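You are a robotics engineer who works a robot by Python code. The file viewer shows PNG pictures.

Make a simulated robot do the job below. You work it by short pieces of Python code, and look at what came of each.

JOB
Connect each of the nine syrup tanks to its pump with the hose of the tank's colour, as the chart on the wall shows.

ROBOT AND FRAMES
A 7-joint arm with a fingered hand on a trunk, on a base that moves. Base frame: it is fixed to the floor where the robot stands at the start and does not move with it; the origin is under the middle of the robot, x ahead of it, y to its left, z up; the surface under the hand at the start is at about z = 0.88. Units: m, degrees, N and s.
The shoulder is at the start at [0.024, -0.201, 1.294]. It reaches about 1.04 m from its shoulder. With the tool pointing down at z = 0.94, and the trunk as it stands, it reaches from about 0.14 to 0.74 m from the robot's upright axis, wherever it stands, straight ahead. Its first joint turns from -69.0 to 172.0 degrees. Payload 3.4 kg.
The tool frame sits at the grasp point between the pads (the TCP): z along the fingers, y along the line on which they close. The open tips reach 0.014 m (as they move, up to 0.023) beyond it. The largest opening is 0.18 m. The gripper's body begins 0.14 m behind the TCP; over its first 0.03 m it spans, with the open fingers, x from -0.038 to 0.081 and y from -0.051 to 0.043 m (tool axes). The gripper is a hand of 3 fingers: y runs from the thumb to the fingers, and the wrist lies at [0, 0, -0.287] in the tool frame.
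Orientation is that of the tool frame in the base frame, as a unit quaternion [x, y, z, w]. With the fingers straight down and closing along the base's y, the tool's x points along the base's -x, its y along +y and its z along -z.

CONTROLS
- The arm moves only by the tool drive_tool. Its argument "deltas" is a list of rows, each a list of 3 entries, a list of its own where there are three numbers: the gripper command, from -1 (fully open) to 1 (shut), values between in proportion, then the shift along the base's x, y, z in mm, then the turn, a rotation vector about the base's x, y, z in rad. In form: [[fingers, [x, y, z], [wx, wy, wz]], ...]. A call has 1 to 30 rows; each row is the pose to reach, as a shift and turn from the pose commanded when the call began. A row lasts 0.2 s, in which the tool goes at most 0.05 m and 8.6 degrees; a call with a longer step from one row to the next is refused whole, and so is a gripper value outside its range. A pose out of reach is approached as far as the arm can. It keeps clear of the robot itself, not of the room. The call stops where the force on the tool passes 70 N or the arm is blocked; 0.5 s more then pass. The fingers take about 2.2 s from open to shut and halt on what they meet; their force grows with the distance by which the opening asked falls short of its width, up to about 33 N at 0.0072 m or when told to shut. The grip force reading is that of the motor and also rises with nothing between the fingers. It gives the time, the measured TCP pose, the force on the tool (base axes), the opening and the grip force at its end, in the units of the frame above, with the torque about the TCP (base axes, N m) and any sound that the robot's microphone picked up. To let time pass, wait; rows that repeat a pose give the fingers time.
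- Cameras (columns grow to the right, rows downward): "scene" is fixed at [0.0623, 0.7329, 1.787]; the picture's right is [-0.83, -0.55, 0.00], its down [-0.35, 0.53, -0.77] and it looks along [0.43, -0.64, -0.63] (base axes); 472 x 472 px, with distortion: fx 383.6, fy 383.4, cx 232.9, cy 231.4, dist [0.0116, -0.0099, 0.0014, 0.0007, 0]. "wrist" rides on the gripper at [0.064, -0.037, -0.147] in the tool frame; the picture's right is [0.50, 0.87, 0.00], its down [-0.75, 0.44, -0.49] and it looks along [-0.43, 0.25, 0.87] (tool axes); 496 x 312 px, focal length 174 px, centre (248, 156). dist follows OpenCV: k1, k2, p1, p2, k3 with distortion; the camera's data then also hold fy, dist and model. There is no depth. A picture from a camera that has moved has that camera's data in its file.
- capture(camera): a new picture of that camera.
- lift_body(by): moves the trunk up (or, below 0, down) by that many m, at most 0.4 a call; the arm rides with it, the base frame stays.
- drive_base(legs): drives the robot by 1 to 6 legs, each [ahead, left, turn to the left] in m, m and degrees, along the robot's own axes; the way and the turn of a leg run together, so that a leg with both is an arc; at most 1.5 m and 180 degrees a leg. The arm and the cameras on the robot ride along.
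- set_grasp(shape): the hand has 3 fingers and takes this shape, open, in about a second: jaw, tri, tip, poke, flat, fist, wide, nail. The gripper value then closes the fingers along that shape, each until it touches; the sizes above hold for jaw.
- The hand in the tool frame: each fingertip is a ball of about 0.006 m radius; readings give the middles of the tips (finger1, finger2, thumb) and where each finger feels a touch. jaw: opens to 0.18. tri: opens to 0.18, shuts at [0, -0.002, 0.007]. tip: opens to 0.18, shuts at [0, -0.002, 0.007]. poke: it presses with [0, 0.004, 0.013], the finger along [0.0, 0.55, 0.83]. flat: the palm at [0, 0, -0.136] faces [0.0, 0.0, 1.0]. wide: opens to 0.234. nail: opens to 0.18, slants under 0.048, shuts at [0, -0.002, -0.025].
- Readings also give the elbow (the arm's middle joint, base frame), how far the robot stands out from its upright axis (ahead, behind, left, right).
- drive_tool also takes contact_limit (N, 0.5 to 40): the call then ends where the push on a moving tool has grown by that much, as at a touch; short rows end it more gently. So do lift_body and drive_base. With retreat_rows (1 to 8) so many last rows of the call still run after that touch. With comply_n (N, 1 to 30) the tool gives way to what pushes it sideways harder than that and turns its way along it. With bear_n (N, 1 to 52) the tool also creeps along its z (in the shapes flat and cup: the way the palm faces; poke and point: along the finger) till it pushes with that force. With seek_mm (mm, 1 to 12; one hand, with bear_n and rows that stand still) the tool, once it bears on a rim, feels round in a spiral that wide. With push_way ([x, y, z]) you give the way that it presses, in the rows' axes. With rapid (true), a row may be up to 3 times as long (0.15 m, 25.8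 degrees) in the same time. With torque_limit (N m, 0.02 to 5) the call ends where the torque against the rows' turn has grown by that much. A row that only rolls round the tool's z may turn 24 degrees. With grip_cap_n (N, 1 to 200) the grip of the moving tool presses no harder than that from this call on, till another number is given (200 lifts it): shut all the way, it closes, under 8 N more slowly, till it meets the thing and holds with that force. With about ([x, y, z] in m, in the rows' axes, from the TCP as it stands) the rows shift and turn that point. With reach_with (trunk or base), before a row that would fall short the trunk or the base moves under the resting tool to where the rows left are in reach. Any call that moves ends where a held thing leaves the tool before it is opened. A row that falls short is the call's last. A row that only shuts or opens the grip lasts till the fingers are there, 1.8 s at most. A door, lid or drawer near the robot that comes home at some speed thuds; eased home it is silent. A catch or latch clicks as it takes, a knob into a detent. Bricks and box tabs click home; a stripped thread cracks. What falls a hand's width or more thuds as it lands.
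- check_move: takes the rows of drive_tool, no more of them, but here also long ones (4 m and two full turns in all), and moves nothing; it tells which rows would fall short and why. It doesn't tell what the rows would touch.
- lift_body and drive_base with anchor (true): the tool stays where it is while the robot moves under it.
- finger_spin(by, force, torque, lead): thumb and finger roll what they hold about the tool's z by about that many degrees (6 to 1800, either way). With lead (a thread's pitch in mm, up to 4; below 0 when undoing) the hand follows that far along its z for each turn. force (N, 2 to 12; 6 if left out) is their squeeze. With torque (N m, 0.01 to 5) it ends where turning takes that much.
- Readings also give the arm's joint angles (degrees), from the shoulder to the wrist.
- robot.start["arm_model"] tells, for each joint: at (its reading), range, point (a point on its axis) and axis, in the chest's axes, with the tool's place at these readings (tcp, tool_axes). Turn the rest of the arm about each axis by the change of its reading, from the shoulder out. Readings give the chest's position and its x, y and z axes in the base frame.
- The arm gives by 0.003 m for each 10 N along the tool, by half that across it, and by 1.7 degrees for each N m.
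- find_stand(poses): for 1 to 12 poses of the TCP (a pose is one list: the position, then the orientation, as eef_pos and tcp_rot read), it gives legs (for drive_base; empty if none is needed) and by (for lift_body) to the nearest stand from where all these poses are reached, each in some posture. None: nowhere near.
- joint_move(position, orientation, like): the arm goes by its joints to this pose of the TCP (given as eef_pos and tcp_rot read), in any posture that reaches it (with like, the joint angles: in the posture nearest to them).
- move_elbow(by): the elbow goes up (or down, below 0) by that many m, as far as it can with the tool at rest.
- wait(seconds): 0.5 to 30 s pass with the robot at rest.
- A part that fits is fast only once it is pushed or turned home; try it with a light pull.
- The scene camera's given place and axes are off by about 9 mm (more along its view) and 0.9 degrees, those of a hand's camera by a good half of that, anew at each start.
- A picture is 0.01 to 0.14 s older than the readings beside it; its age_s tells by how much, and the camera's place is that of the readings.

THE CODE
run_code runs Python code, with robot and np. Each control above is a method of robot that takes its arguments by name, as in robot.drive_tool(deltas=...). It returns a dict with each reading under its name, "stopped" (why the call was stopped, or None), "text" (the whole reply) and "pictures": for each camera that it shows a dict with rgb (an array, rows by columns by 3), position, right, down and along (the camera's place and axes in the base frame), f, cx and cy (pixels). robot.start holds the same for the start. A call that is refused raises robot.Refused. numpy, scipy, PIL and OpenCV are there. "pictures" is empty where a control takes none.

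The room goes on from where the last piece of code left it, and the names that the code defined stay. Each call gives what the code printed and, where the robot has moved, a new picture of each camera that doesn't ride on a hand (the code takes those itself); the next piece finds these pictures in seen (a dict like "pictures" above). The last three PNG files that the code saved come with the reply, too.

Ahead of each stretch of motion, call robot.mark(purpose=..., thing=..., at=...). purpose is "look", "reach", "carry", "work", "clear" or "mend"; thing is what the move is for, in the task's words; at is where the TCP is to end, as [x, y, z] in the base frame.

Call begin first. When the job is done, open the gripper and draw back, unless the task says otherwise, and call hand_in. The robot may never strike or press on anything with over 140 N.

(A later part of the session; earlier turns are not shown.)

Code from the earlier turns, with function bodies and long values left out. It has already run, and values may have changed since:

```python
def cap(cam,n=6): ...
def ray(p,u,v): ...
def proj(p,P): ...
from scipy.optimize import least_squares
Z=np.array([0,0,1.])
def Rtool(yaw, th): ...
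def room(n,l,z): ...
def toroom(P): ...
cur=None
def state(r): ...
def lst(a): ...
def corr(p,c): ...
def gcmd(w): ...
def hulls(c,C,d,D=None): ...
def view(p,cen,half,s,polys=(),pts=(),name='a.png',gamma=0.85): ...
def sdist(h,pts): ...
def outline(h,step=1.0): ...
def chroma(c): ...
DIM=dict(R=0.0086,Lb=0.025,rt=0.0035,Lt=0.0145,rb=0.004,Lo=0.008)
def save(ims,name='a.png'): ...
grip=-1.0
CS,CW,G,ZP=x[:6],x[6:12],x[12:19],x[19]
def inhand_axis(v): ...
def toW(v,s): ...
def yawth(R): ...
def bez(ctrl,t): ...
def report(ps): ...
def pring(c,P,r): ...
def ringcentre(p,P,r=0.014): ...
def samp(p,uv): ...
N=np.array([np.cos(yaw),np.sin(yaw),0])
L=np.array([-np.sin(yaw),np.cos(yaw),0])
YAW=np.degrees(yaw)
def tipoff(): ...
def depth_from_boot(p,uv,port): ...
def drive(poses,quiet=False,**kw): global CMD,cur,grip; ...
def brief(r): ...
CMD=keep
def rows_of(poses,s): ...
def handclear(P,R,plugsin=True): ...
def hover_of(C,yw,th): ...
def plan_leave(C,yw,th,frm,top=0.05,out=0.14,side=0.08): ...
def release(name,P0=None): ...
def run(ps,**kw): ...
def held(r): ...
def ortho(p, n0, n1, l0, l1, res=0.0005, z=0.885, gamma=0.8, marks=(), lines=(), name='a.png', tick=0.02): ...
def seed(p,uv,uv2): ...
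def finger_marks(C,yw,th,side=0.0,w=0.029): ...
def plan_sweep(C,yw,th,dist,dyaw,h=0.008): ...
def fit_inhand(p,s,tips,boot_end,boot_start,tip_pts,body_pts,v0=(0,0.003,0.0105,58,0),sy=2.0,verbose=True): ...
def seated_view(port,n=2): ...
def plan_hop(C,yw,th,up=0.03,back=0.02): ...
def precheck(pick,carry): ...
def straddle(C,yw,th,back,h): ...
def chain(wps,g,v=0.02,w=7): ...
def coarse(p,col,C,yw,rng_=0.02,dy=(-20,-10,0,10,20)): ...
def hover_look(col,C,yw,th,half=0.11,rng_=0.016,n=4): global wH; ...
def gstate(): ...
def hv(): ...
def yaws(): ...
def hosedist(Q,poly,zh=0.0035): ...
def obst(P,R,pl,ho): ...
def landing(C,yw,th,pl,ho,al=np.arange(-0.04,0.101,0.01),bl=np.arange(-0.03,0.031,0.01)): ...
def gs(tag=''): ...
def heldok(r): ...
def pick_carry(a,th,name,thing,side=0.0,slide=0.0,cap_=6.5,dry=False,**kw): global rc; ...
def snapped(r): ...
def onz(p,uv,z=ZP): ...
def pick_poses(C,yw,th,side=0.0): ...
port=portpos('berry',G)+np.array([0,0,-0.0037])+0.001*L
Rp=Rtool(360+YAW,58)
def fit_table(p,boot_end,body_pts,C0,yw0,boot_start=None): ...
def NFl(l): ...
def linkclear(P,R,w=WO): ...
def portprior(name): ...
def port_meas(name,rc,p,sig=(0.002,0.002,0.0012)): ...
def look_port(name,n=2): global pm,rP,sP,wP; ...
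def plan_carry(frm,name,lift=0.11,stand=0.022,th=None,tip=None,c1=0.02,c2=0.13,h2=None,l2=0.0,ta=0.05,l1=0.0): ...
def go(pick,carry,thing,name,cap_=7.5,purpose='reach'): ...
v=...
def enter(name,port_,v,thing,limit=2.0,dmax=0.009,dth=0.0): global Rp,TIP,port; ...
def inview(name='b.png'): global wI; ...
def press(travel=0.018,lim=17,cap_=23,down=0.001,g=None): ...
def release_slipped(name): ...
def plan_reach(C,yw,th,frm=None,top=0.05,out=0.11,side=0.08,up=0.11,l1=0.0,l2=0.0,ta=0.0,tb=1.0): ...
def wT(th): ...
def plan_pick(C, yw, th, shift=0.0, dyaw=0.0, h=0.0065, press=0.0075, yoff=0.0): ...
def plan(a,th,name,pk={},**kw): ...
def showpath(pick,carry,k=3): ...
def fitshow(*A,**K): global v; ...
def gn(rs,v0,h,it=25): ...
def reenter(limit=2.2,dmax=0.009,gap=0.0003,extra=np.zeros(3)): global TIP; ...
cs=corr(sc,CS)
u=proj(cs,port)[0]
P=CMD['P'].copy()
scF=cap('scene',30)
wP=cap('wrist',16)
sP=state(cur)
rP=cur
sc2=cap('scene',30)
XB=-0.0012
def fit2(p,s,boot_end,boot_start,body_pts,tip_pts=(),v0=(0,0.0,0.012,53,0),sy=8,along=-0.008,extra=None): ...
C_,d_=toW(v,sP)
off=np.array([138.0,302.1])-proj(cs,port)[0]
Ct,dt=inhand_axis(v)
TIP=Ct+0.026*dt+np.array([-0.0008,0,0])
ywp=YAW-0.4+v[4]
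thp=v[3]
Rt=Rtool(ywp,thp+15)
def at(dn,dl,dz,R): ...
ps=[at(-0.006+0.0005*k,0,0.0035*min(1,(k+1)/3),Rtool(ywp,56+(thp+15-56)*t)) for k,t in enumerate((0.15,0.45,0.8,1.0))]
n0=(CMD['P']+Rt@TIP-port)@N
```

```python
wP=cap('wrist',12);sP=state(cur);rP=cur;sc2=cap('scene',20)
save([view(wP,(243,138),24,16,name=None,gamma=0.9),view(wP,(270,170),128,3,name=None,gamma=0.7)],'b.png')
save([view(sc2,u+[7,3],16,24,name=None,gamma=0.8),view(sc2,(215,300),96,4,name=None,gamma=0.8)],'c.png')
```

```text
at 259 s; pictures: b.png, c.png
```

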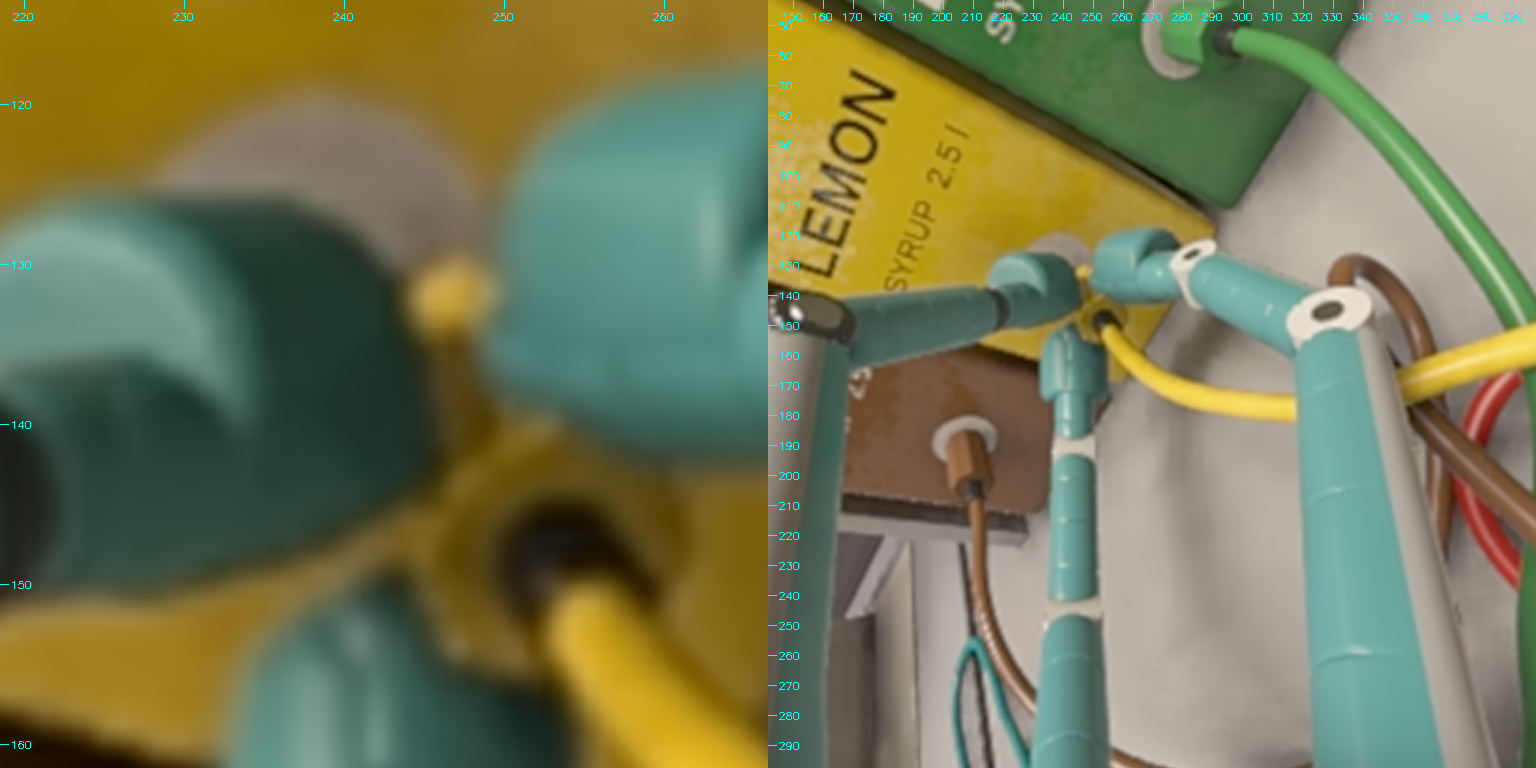

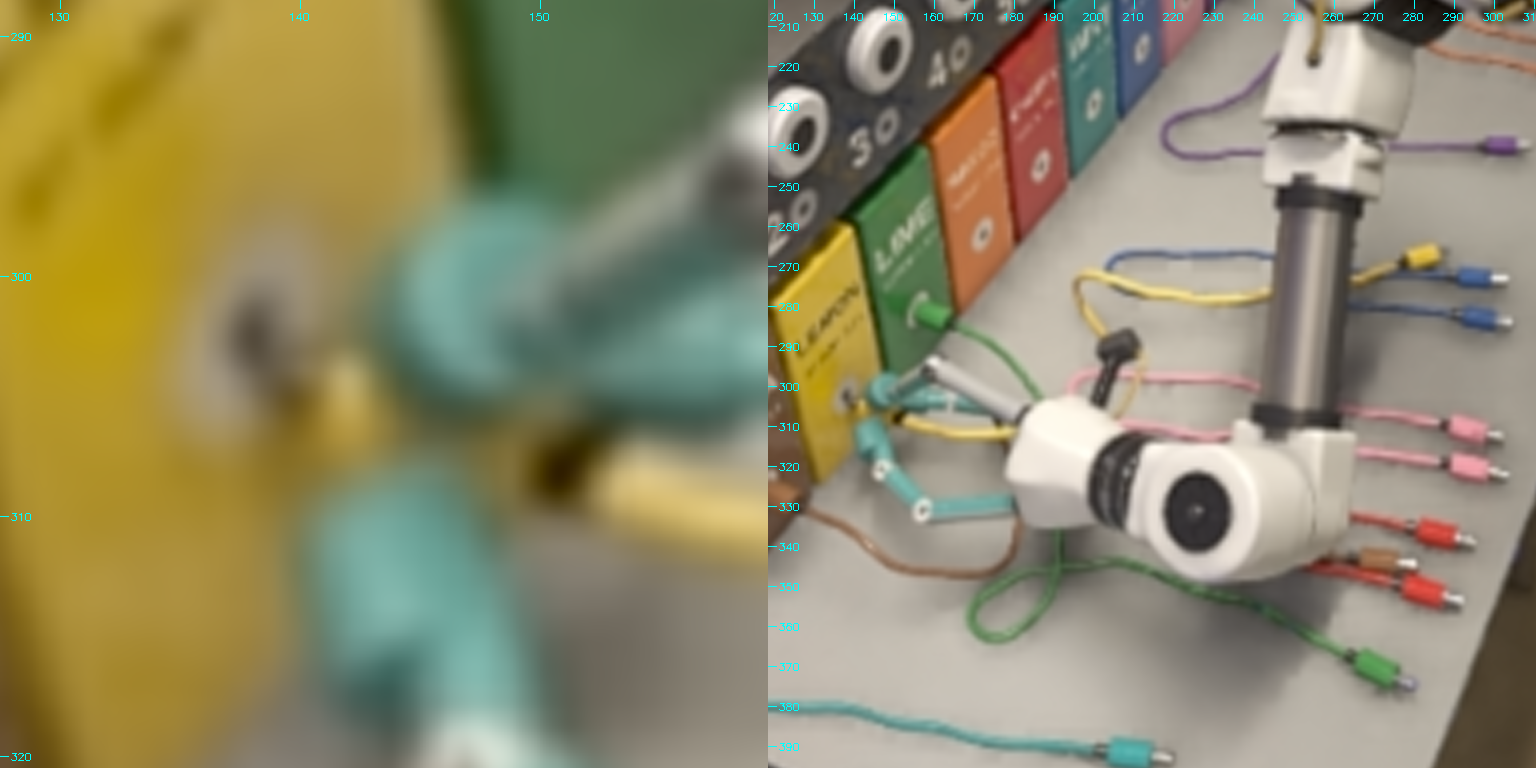

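```python
fitshow((255.5,152.3),(253,148.2),[(244,148),(247,154.3),(252,156),(261.5,147),(259.8,151.5),(246.5,129.7),(249,131)],v0=(-0.002,0.003,0.012,72,-4),sy=12,along=-0.007)
C_,d_=toW(v,sP)
print('scene boot',proj(cs,C_-0.0164*d_)[0]+off,'tip mid',proj(cs,C_+0.02*d_)[0]+off,'tip end',proj(cs,C_+0.026*d_)[0]+off,'rel',toroom(C_+0.026*d_-port)*1e3,'dir',toroom(d_))
print('J',[(proj(cs,port+0.001*e)[0]-proj(cs,port)[0]).round(3) for e in(N,L,Z)])
print('Jw',[(proj(corr(wP,CW),port+0.001*e)[0]-proj(corr(wP,CW),port)[0]).round(3) for e in(N,L,Z)],proj(corr(wP,CW),port))
save([view(sc2,u+[5,2],13,30,[h+off for h in hulls(cs,C_,d_)],name=None,gamma=0.8),view(wP,(241,136),26,15,[pring(corr(wP,CW),port,0.014)],name=None,gamma=0.7)],'c.png')
```

```text
[-0.0017  0.0034  0.0142 75.5261 -4.787 ] sd [0.6 0.6 1.1 2.8 1.7] [ 0.2  0.2  0.4  0.2 -0.5  0.6  0.6  0.2 -0.   1.2 -1.1 -0.4  0.9 -0.1 -0.6  0.1]
along [-7.5 -6.1 -6.7] above axis [ 3.5  1.2 12.2] tip [-0.0038 -0.003   0.0393] px [244.3 132.2]
scene boot [150.9134 308.2108] tip mid [140.5539 303.9903] tip end [138.871  303.3049] rel [ 0.3465 -2.5035 -8.1365] dir [ 0.9987 -0.0264 -0.0447]
J [array([-0.29 , -0.118]), array([-0.213,  0.249]), array([-0.055, -0.231])]
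Jw [array([-0.217, -0.353]), array([-0.394,  0.742]), array([-0.745, -0.3  ])] [[237.4786 131.7505]]
at 259 s; pictures: b.png, c.png
```

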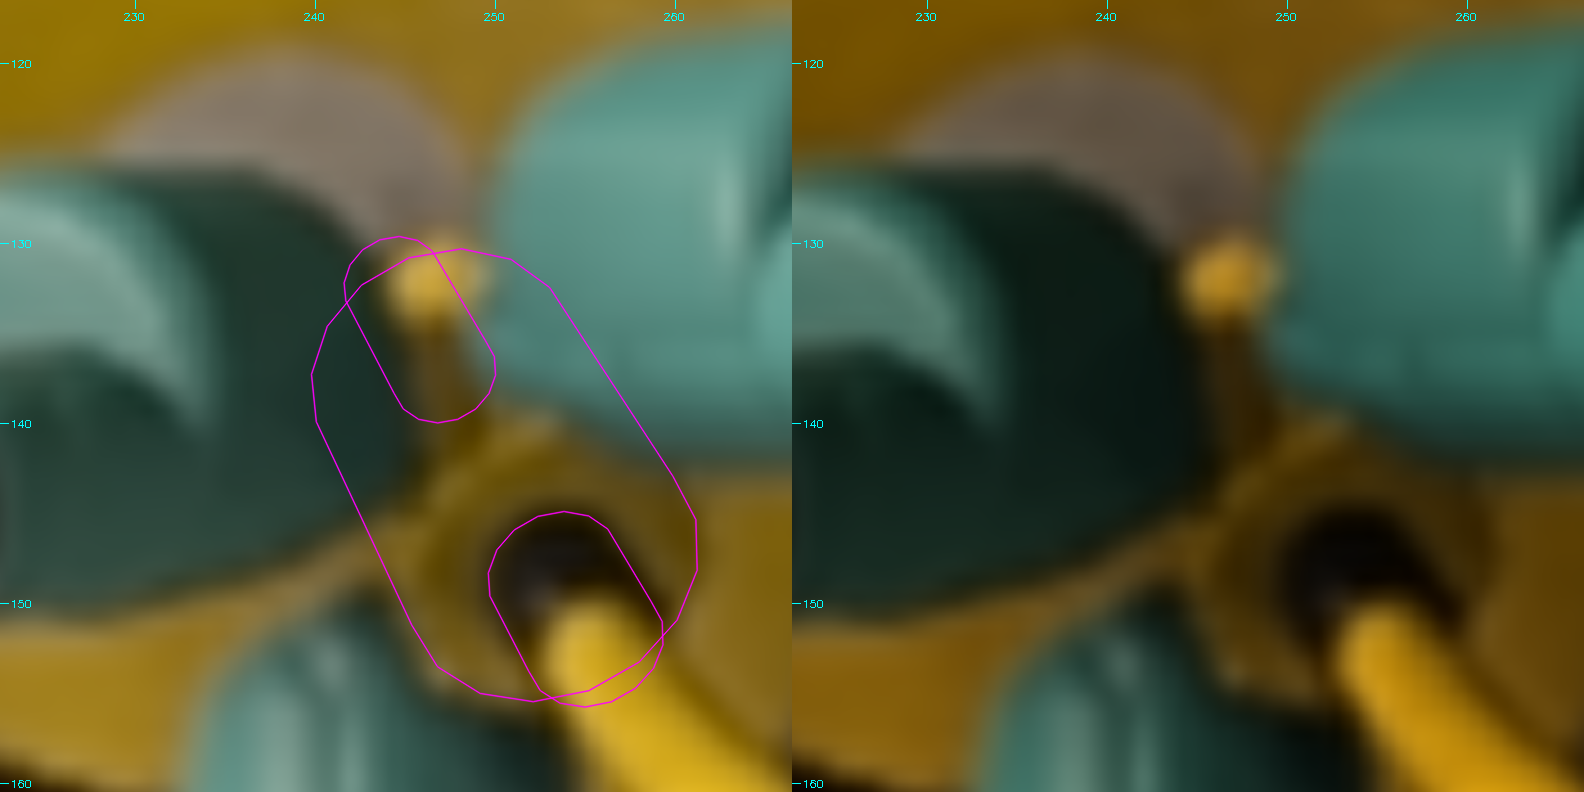

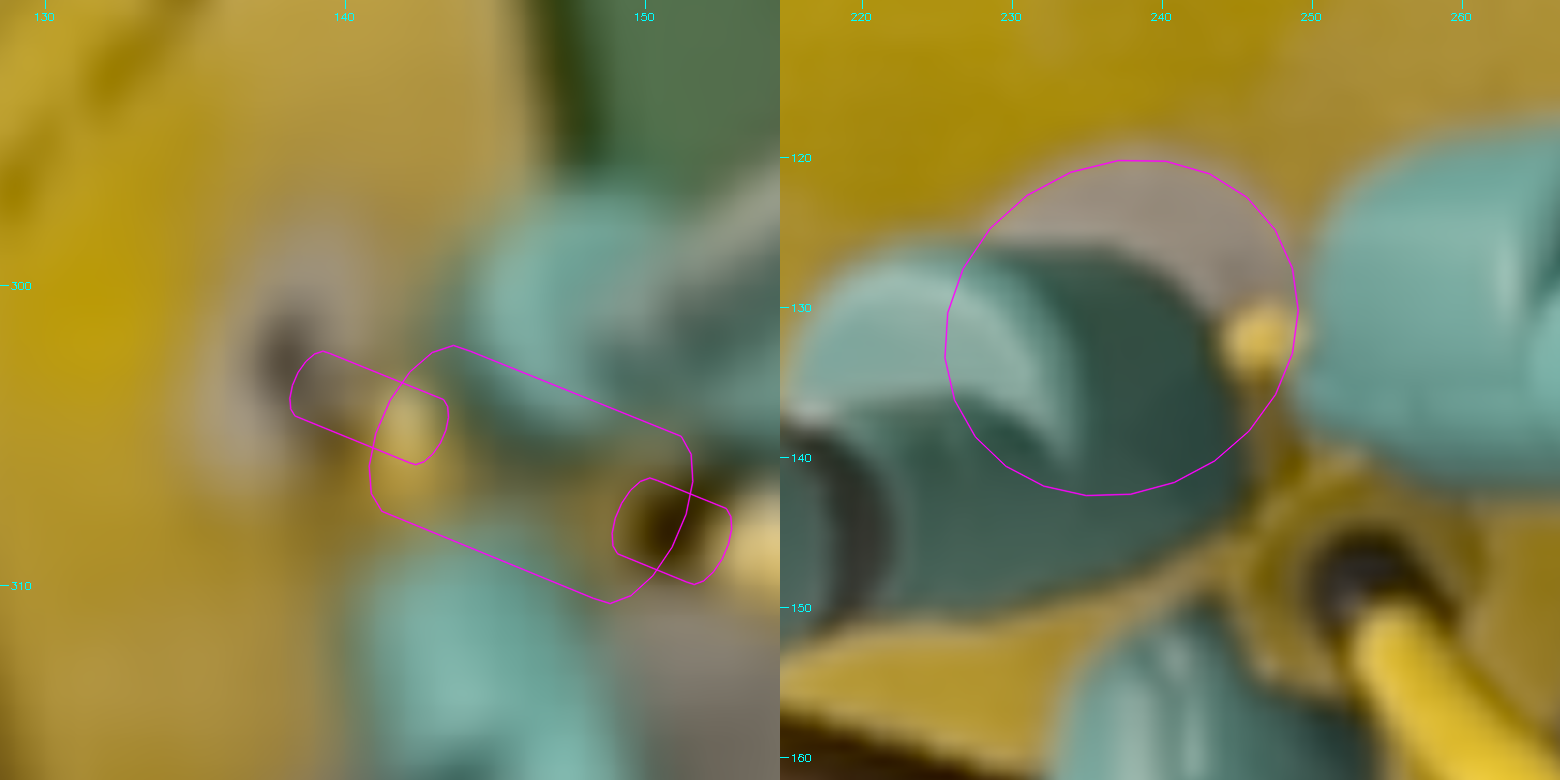

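```python
Ct,dt=inhand_axis(v);TIP=Ct+0.026*dt;Rp=CMD['R'];P=CMD['P'].copy();sh=room(0,0.0024,0.0077)
r=drive([(P-0.002*N,Rp,grip),(P-0.003*N+0.6*sh,Rp,grip),(P-0.0025*N+sh,Rp,grip),(P-0.002*N+sh,Rp,grip)]);print(tipoff());gs('pre')
wP=cap('wrist',12);sP=state(cur);rP=cur;sc2=cap('scene',20)
def ringpx(p,P,r=0.014,mask=None):
    # ring centre from its visible upper arc, radius known
    c=corr(p,CW);uv0=proj(c,P)[0];o=np.zeros(2)
    for it in range(4):
        h=pring(c,P,r)+o;Q,Nn=outline(h,0.8);ts=np.arange(-2.5,2.51,0.25);d=[];nn=[]
        for a_,n in zip(Q,Nn):
            if a_[1]>124.5 and (a_[0]<241 or a_[1]>128): continue
            v_=samp(p,a_+np.outer(ts,n));vi=samp(p,uv0+o+(a_-uv0-o)*0.72);w=vi-v_[-1]
            if np.linalg.norm(chroma(vi))>0.09 or np.linalg.norm(w)<15 or vi.mean()<40: continue
            s_=(v_-v_[-1])@w/(w@w);k=np.where((s_[:-1]>0.5)&(s_[1:]<=0.5))[0]
            if len(k)==0: continue
            k=k[-1];d.append(ts[k]+0.25*(s_[k]-0.5)/(s_[k]-s_[k+1])-0.12);nn.append(n)
        if len(d)<8: return None
        so=least_squares(lambda z:np.array(nn)@z-d,[0,0],loss='soft_l1',f_scale=0.2);o=o+so.x
    return uv0+o,o,len(d),np.std(so.fun)
print(ringpx(wP,port))
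C_,d_=toW(v,sP)
save([view(wP,(243,138),24,16,name=None,gamma=0.9),view(sc2,u+[7,3],16,24,[h+off for h in hulls(cs,C_,d_)],name=None,gamma=0.8)],'b.png')
```

```text
t=259.5 room [0.6689 0.1738 0.9407] err [-0.7 -0.1 -1.2] F [ 0.1  0.1 -0.2] w 0.0141 gf 0.0 q [  65   33 -124   98   -8  -95  -45] elb [ 0.42 -0.09  1.23] STOP stopped in row 2: the held thing left the tool; the commanded pose is now t 
      touch [[0.0087, 0.0093, 0.0069], [-0.0083, 0.0076, 0.0085], None] tips [[0.0137, 0.0075, 0.0079], [-0.0124, 0.0089, 0.0078], [-0.0002, -0.0133, 0.0072]]
[-0.2 -2.5 -8.3]
   pre F y 8.2 halfx 13.1  T y -13.3  dy 21.5 dz -0.6 gf 0.0 touch [True, True, False]  W [0.9311 0.93   0.9513]
(array([237.3407, 130.9695]), array([ 0.2458, -0.7425]), 28, np.float64(0.4299639093194353))
at 261 s; pictures: scene, b.png
```

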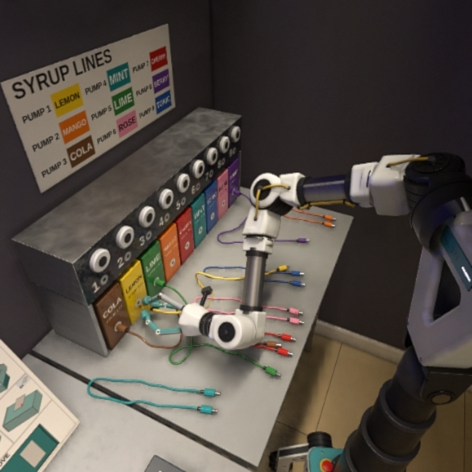

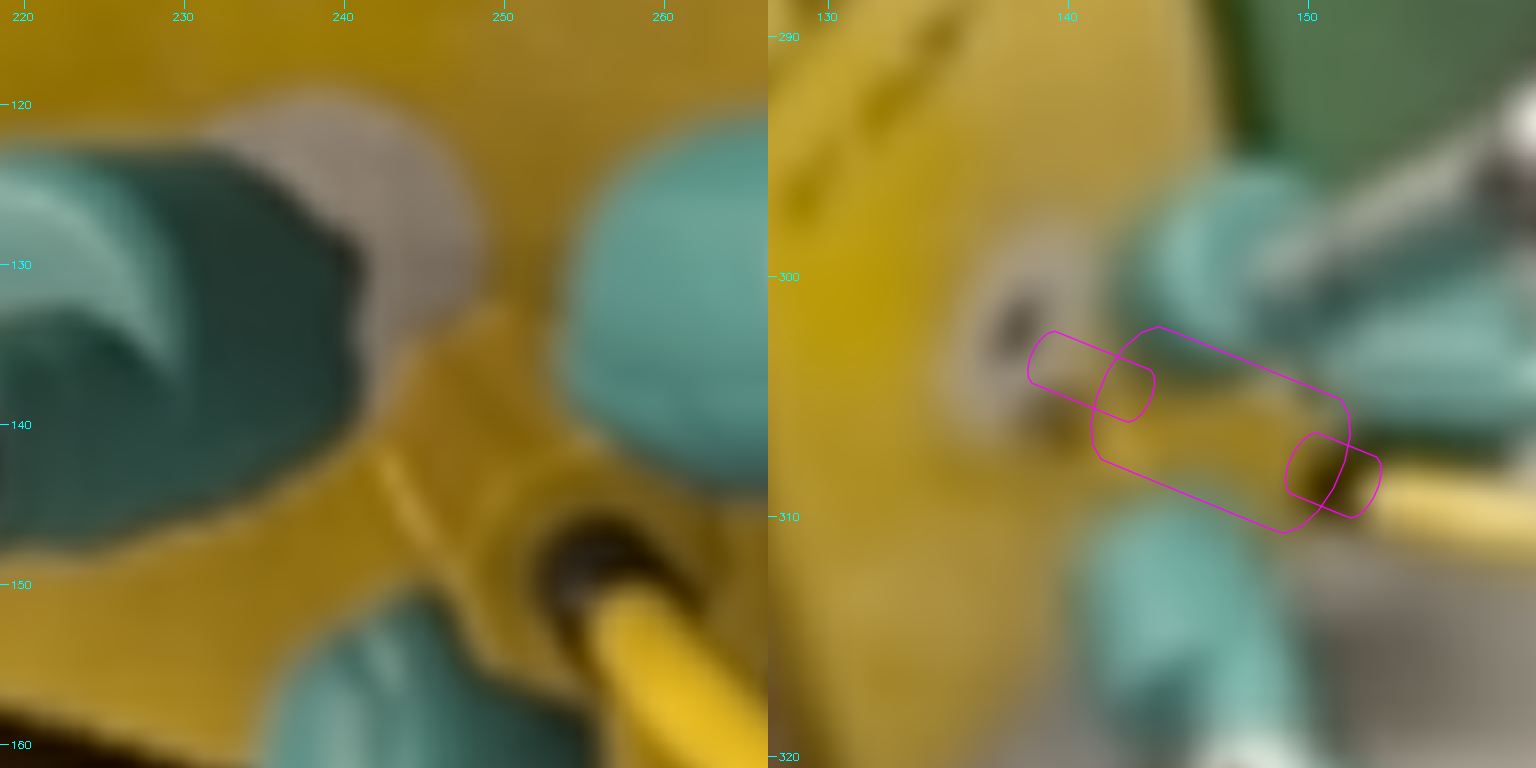

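```python
P=CMD['P'].copy();g=gcmd(0.006)
robot.mark(purpose='mend',thing='yellow hose plug',at=lst(P))
r=drive([(P-0.0015*Z,Rp,g),(P-0.0015*Z,Rp,g),(P-0.0015*Z,Rp,g),(P-0.0015*Z,Rp,g)],grip_cap_n=7);gs('regrip')
wP=cap('wrist',6);sP=state(cur);rP=cur
save([view(wP,(246,139),22,18,name=None,gamma=0.8),view(wP,(246,139),22,18,name=None,gamma=1.4)],'b.png');print(ringpx(wP,port))
```

```text
t=261.9 room [0.6685 0.1736 0.9399] err [-1.1 -0.3 -0.5] F [-0.3 -1.5  0.2] w 0.0103 gf 7.6 q [  65   33 -124   97   -8  -95  -44] elb [ 0.42 -0.1   1.23]  
      touch [[0.0092, 0.004, 0.0071], [-0.0079, 0.0045, 0.0082], [0.0001, -0.0019, 0.0057]] tips [[0.0128, 0.0031, 0.0067], [-0.0123, 0.0039, 0.0076], [-0.0006, -0.0055, 0.0042]]
   regrip F y 3.5 halfx 12.6  T y -5.5  dy 9.0 dz -3.0 gf 7.6 touch [True, True, True]  W [0.9349 0.934  0.9439]
(array([236.1089, 130.4425]), array([ 0.2972, -0.7968]), 31, np.float64(0.07432398569234348))
at 262 s; pictures: scene, b.png
```

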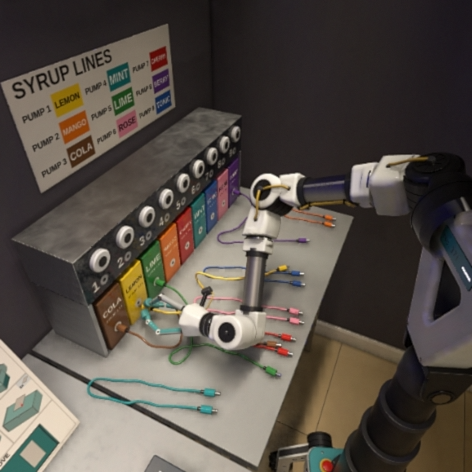

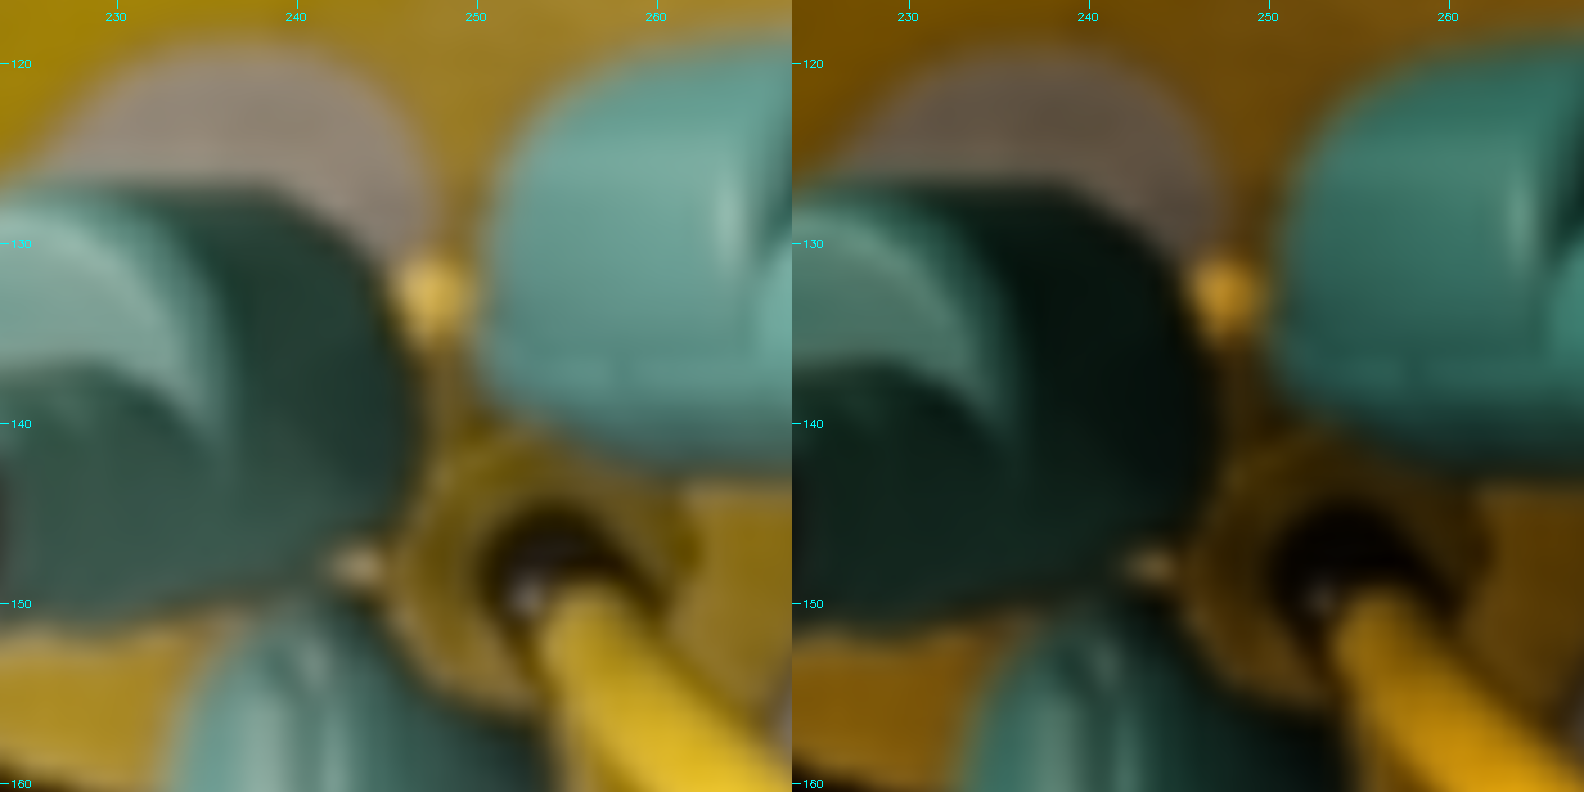

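```python
fitshow((255.8,151.9),(253.8,148.2),[(245,148),(247.5,154),(252.5,156),(262.5,147),(260.5,151.5),(247.5,131),(249.5,132)],v0=(-0.002,0.003,0.012,78,-4),sy=12,along=-0.007)
C_,d_=toW(v,sP);T=C_+0.026*d_;print('rel',toroom(T-port)*1e3,'dir',toroom(d_))
def imgshift(p,T,uv_ring):
    # shift in the face plane that brings the tip (world T, as seen in p) onto the ring centre
    c=corr(p,CW);o,d=ray(c,*uv_ring);H=o+d*(((port-o)@N)/(d@N));return toroom(H-T)
e=imgshift(wP,T,ringpx(wP,port)[0]);print('shift',e*1e3)
Ct,dt=inhand_axis(v);TIP=Ct+0.026*dt
pit=np.degrees(np.arcsin(d_[2]));yerr=np.degrees(np.arctan2(d_@L,d_@N));y0,t0=yawth(CMD['R']);Rn=Rtool(y0-0.8*yerr,t0-0.6*pit);print(pit,yerr,yawth(Rn))
Tc=CMD['P']+CMD['R']@TIP;err=sP['P']-CMD['P'];Tn=Tc+room(e[0]-0.002,e[1],e[2])+0.5*err;Rp=Rn
ps=[(Tc-0.002*N-CMD['R']@TIP,CMD['R'],grip)]+[(Tc*(1-t)+Tn*t-0.001*N*(t<1)-R_@TIP,R_,grip) for t,R_ in((0.6,Rtool(y0-0.5*yerr,t0-0.36*pit)),(0.95,Rn),(1.0,Rn))]
robot.mark(purpose='work',thing='yellow hose plug into the lemon tank',at=lst(port+0.011*N-Rp@TIP))
r=drive(ps);print(tipoff());gs('pre')
wP=cap('wrist',10);sP=state(cur);rP=cur;sc2=cap('scene',20);C_,d_=toW(v,sP);print(ringpx(wP,port))
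save([view(wP,(246,139),22,18,name=None,gamma=0.8),view(sc2,u+[6,3],18,22,name=None,gamma=0.8)],'c.png')
```

```text
[-0.0016  0.0055  0.0149 78.7422 -7.1325] sd [0.6 0.6 1.2 2.8 1.6] [ 0.4  0.1  0.2  0.1 -1.   0.3  0.4  0.8 -0.3  1.  -1.  -0.6 -0.3 -0.6  0.3 -0.1]
along [-9.1 -5.3 -8.2] above axis [ 3.9  3.  12.8] tip [-0.0049  0.0005  0.0402] px [245.8 134.1]
rel [ -0.6556  -1.5946 -12.7612] dir [ 0.9949  0.0154 -0.0997]
shift [ 0.6556  0.578  12.898 ]
-5.722191252387172 0.88892161004146 (np.float64(361.7947281324239), np.float64(76.41471623548222))
t=263.2 room [0.6674 0.1749 0.9497] err [ 0.4  0.  -1. ] F [ 0.1 -0.  -0.5] w 0.0104 gf 6.9 q [  62   32 -121   96  -12  -98  -46] elb [ 0.42 -0.09  1.21]  
      touch [[0.0088, 0.0048, 0.0079], [-0.0077, 0.0051, 0.0082], [0.0011, -0.0017, 0.0065]] tips [[0.0128, 0.0031, 0.0067], [-0.0123, 0.0039, 0.0076], [-0.0006, -0.0055, 0.0042]]
[-1.1 -0.8 -0.6]
   pre F y 3.5 halfx 12.6  T y -5.5  dy 9.0 dz -3.0 gf 6.9 touch [True, True, True]  W [0.945  0.9442 0.9541]
(array([244.8581, 132.812 ]), array([-0.7917, -0.8475]), 21, np.float64(0.8261390784592151))
at 263 s; pictures: scene, b.png, c.png
```

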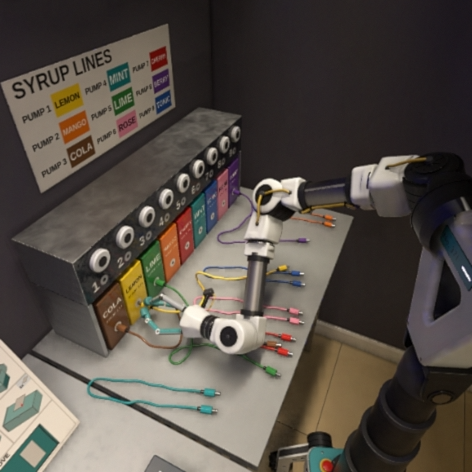

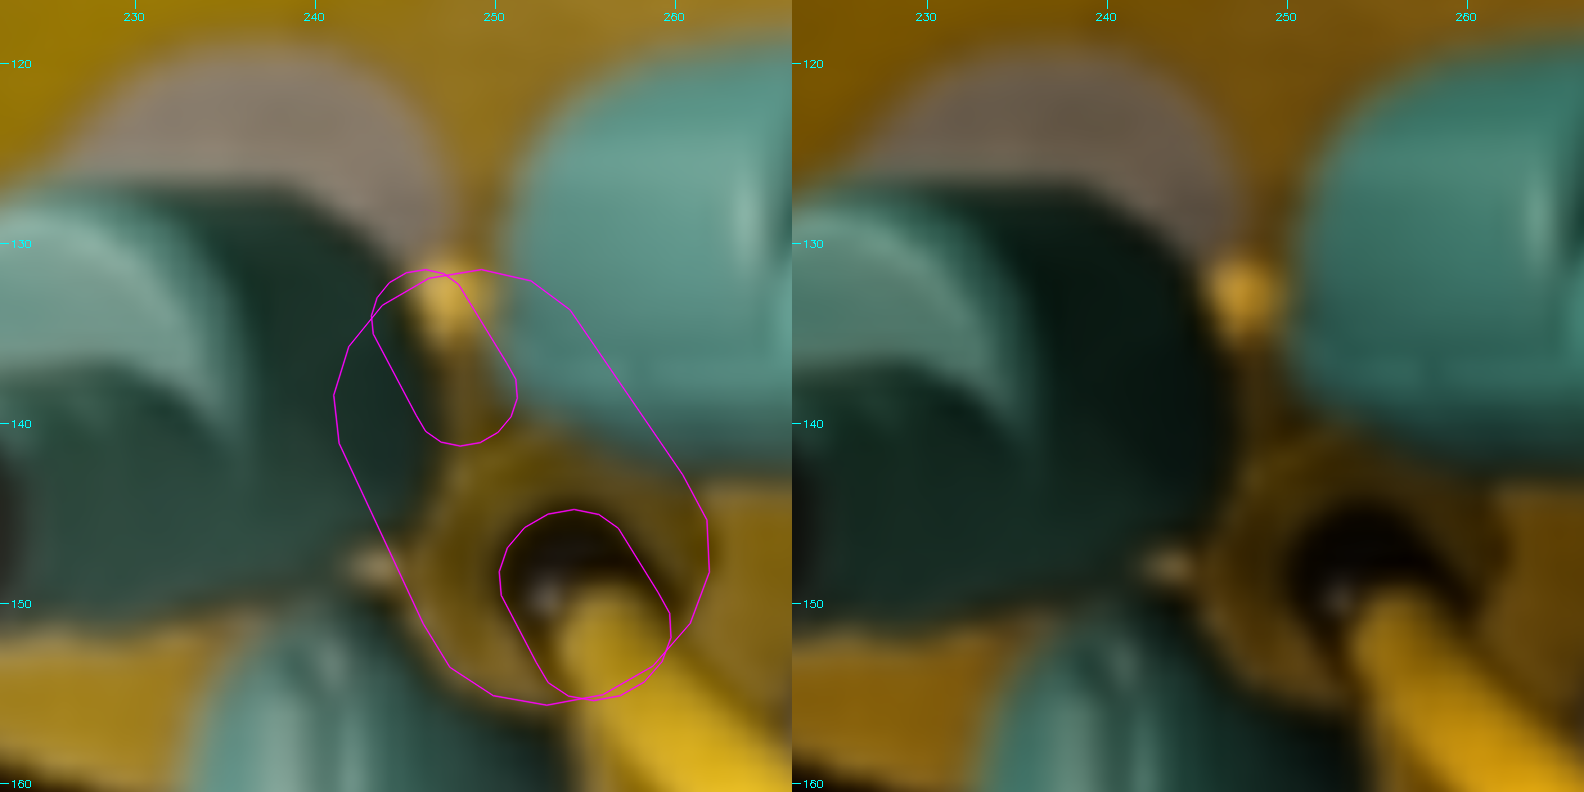

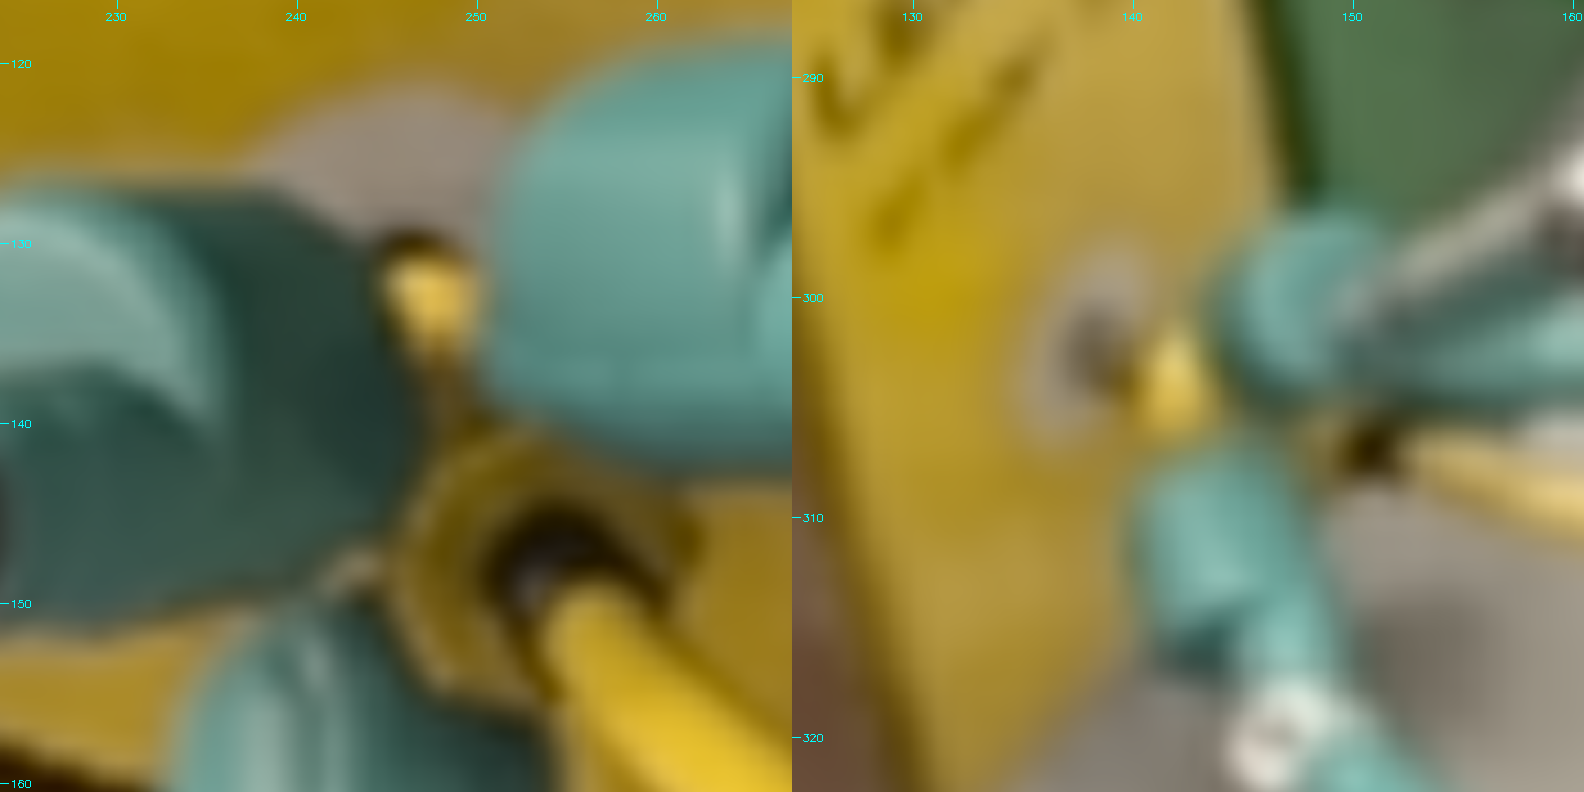

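```python
P=CMD['P'].copy()
r=drive([(P+dn*N-0.0006*L,Rp,grip) for dn in np.arange(0.002,0.0121,0.002)],contact_limit=3);print(tipoff());gs('in')
w1=cap('wrist',6);sc1=cap('scene',12)
save([view(w1,(246,139),22,18,name=None,gamma=0.8),view(sc1,u+[6,3],18,22,name=None,gamma=0.8)],'c.png')
```

```text
t=265.0 room [0.6738 0.1747 0.9501] err [ 0.3  0.3 -0.5] F [ 0.4  0.1 -0.6] w 0.0097 gf 6.9 q [  62   33 -121   95  -12  -97  -46] elb [ 0.42 -0.09  1.21] STOP stopped in row 6: the force on the tool changed by as much as was asked; th 
      touch [[0.0077, 0.0047, 0.0075], [-0.0074, 0.0062, 0.0106], [0.0021, 0.0002, 0.0064]] tips [[0.0116, 0.0022, 0.0066], [-0.0107, 0.0043, 0.0074], [0.0004, -0.0042, 0.0057]]
[ 5.3 -1.  -0.4]
   in F y 3.2 halfx 11.1  T y -4.2  dy 7.5 dz -1.3 gf 6.9 touch [True, True, True]  W [0.9463 0.9442 0.9528]
at 265 s; pictures: scene, c.png
```

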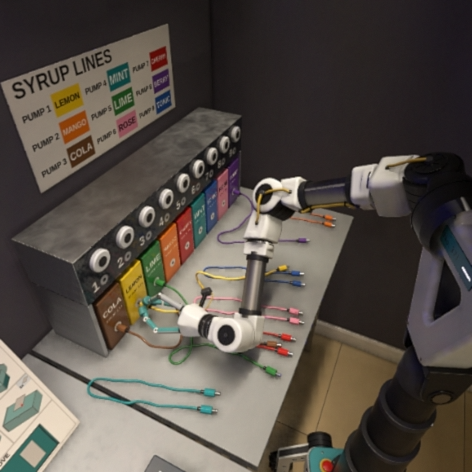

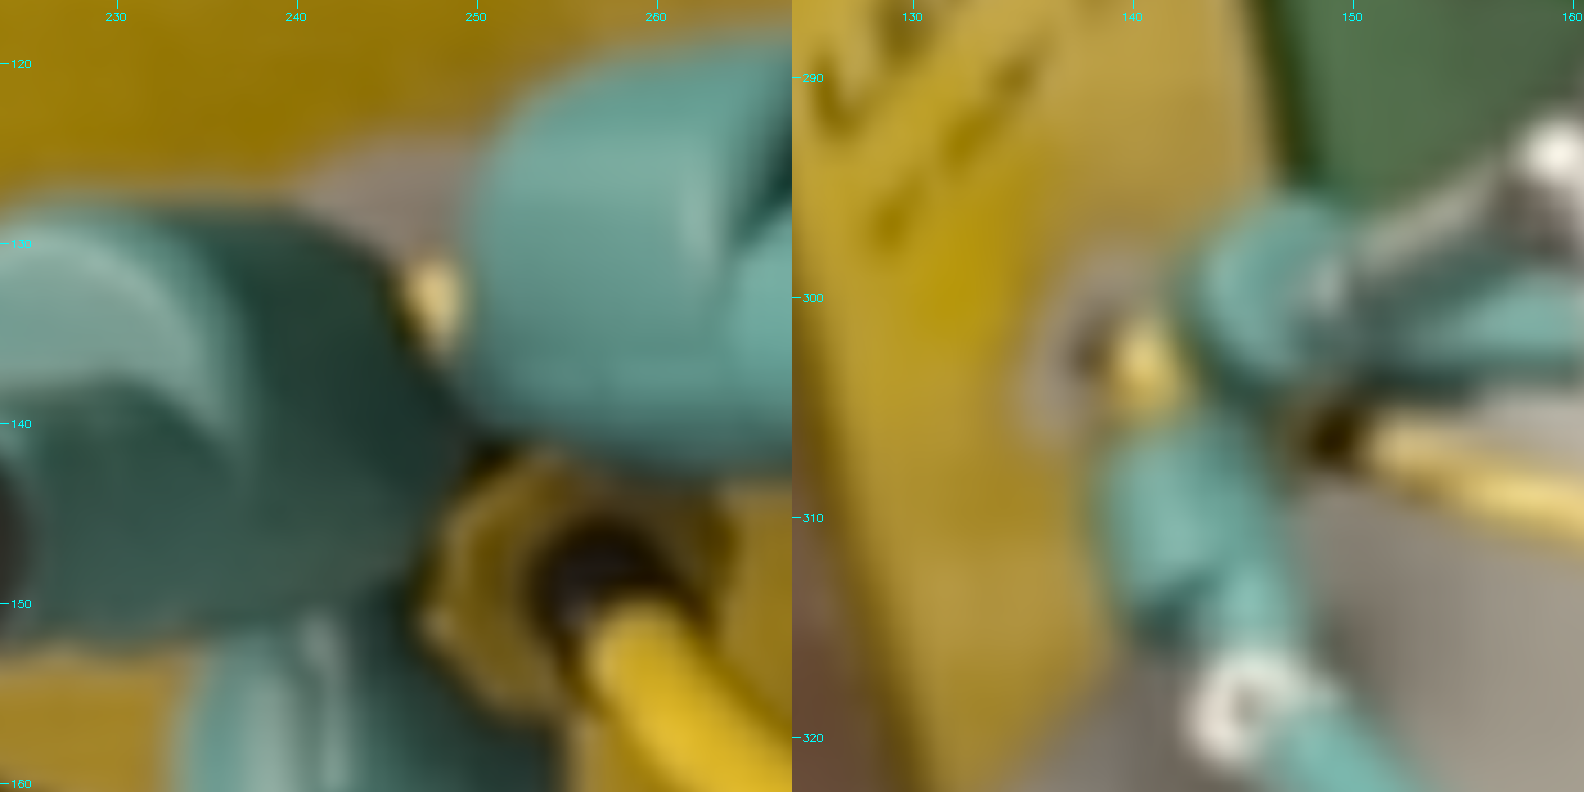

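```python
s=state(cur);T=s['P']+s['R']@TIP;y0,t0=yawth(CMD['R']);Rn=Rtool(y0+3,69)
Q=T-0.0335*N-0.0072*Z;Pn=Q-Rn@np.array([0,0.0075,0.007]);P=CMD['P'].copy();print(toroom(Pn-P)*1e3,toroom(Pn))
go_=gcmd(0.025);g=gcmd(0.002)
r=drive([(P,Rp,go_),((P+Pn)/2,Rtool(y0+1.5,(t0+69)/2),go_),(Pn,Rn,go_)]);gs('loose');Rp=Rn
w0=cap('wrist',1)
r=drive([(Pn,Rn,g),(Pn,Rn,g),(Pn,Rn,g)],grip_cap_n=10);gs('regrip')
w1=cap('wrist',3);sc1=cap('scene',8)
save([view(x,(246,139),26,15,name=None,gamma=0.8) for x in(w0,w1)],'b.png');view(sc1,u+[6,3],18,22,name='c.png',gamma=0.8);
```

```text
[ 2.206   0.7953 -8.2625] [0.6757 0.1752 0.9424]
t=267.0 room [0.6749 0.176  0.942 ] err [-0.8  0.7 -0.4] F [ 0.   0.7 -0.1] w 0.0235 gf 0.0 q [  64   36 -120  100   -9  -90  -49] elb [ 0.42 -0.11  1.23]  
   loose F y 9.9 halfx 16.9  T y -17.4  dy 27.2 dz 0.1 gf 0.0 touch []  W [0.9288 0.9311 0.9553]
t=268.4 room [0.6752 0.1761 0.9421] err [-0.6  0.9 -0.3] F [0.1 0.3 0.1] w 0.0181 gf 6.9 q [  64   36 -120  100   -9  -90  -49] elb [ 0.42 -0.11  1.23]  
      touch [[0.0124, 0.0051, 0.0058], [-0.0028, 0.0004, 0.0067], [0.0023, -0.0107, 0.008]] tips [[0.0141, 0.0084, 0.007], [-0.0068, 0.0028, 0.0055], [0.0002, -0.0149, 0.0051]]
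   regrip F y 5.6 halfx 10.4  T y -14.9  dy 20.5 dz -1.1 gf 6.9 touch [True, True, True]  W [0.9317 0.9376 0.9542]
at 268 s; pictures: scene, b.png, c.png
```

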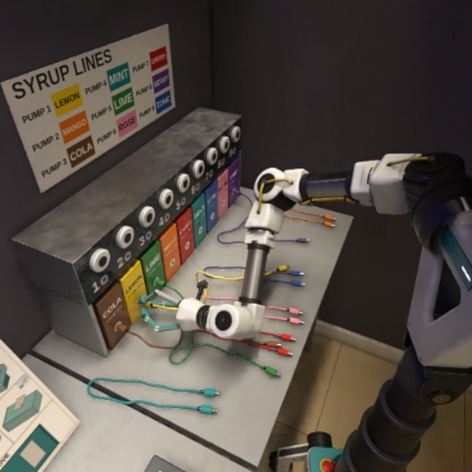

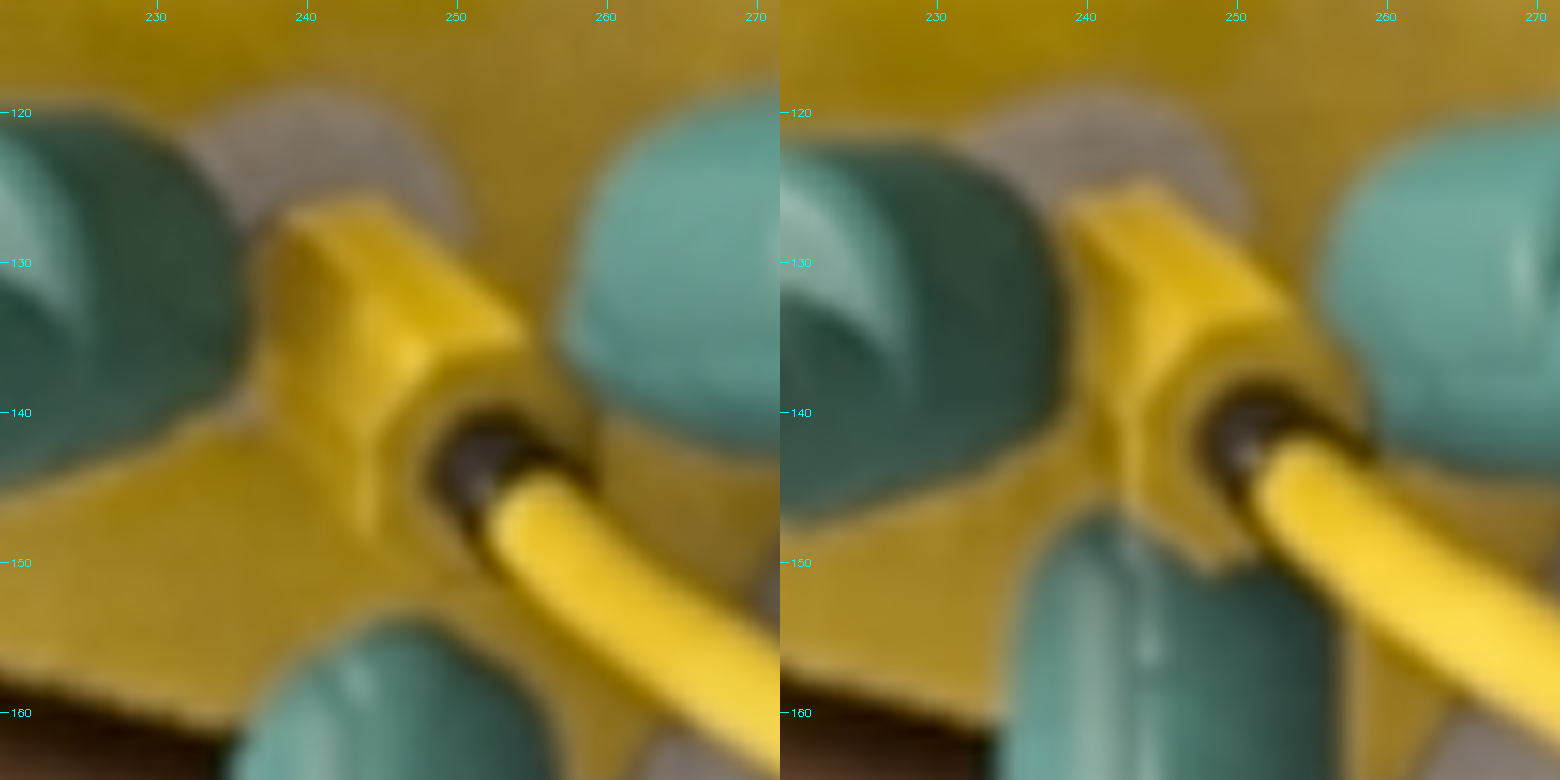

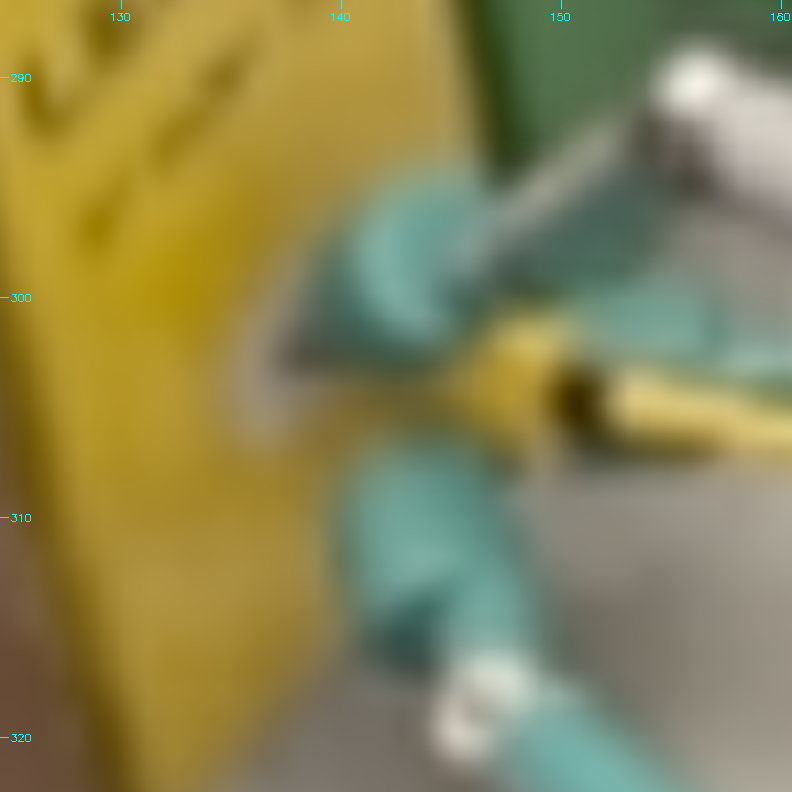

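```python
wP=cap('wrist',10);sP=state(cur);rP=cur
def fit3(p,s,boot_end,boot_start,body_pts,v0):
    cw=corr(p,CW);tips=np.array(rP['fingertips'])+[XB,0,0]
    def rs(v):
        C,d=toW(v,s);Ct,dt=inhand_axis(v);h=hulls(cw,C,d,dict(DIM,R=0.0086));T=tips-Ct
        r=[(proj(cw,C-d*0.0204)[0]-boot_end)/0.6,(proj(cw,C-d*0.0124)[0]-boot_start)/0.7,sdist(h[0],np.array(body_pts,float))/0.6]
        r.append((np.linalg.norm(np.cross(T,dt),axis=1)-0.0127)/0.001);return np.concatenate(r)
    v,res,S=gn(rs,v0,[2e-4,2e-4,2e-4,0.5,0.5]);C,d=toW(v,s);Ct,dt=inhand_axis(v)
    print(v,'sd',(np.sqrt(np.diag(S))*[1e3,1e3,1e3,1,1]).round(1),res.round(1));print('along',((tips-Ct)@dt*1e3).round(1),'tip rel',toroom(C+0.026*d-port)*1e3,'dir',toroom(d))
    save([view(p,(246,137),22,18,hulls(cw,C,d),name=None,gamma=0.8),view(p,(246,137),22,18,[pring(cw,port,0.014),pring(cw,port,0.0042)],name=None,gamma=1.2)],'b.png')
    return v
v=fit3(wP,sP,(254.3,145),(251.5,142.3),[(242.7,147),(249,151),(259,141),(255.5,134.5),(239,126),(244,124.6),(248,127.5)],(0.003,-0.003,0.012,72,-12));print(ringpx(wP,port))
```

```text
[  0.0037  -0.0032   0.0087  69.9156 -11.0032] sd [0.6 0.4 1.5 2.1 1.3] [ 0.1  1.3 -0.9 -0.1  0.5  1.3  0.  -0.5 -0.1  1.1 -0.   0.3  0.6  0.3]
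along [-7.2 -2.8  1.5] tip rel [ 2.2262 -1.0648  1.1534] dir [ 0.9926  0.1204 -0.0151]
(array([238.9767, 129.8957]), array([ 0.534 , -0.5283]), 26, np.float64(0.30823246176603697))
at 268 s; pictures: b.png
```

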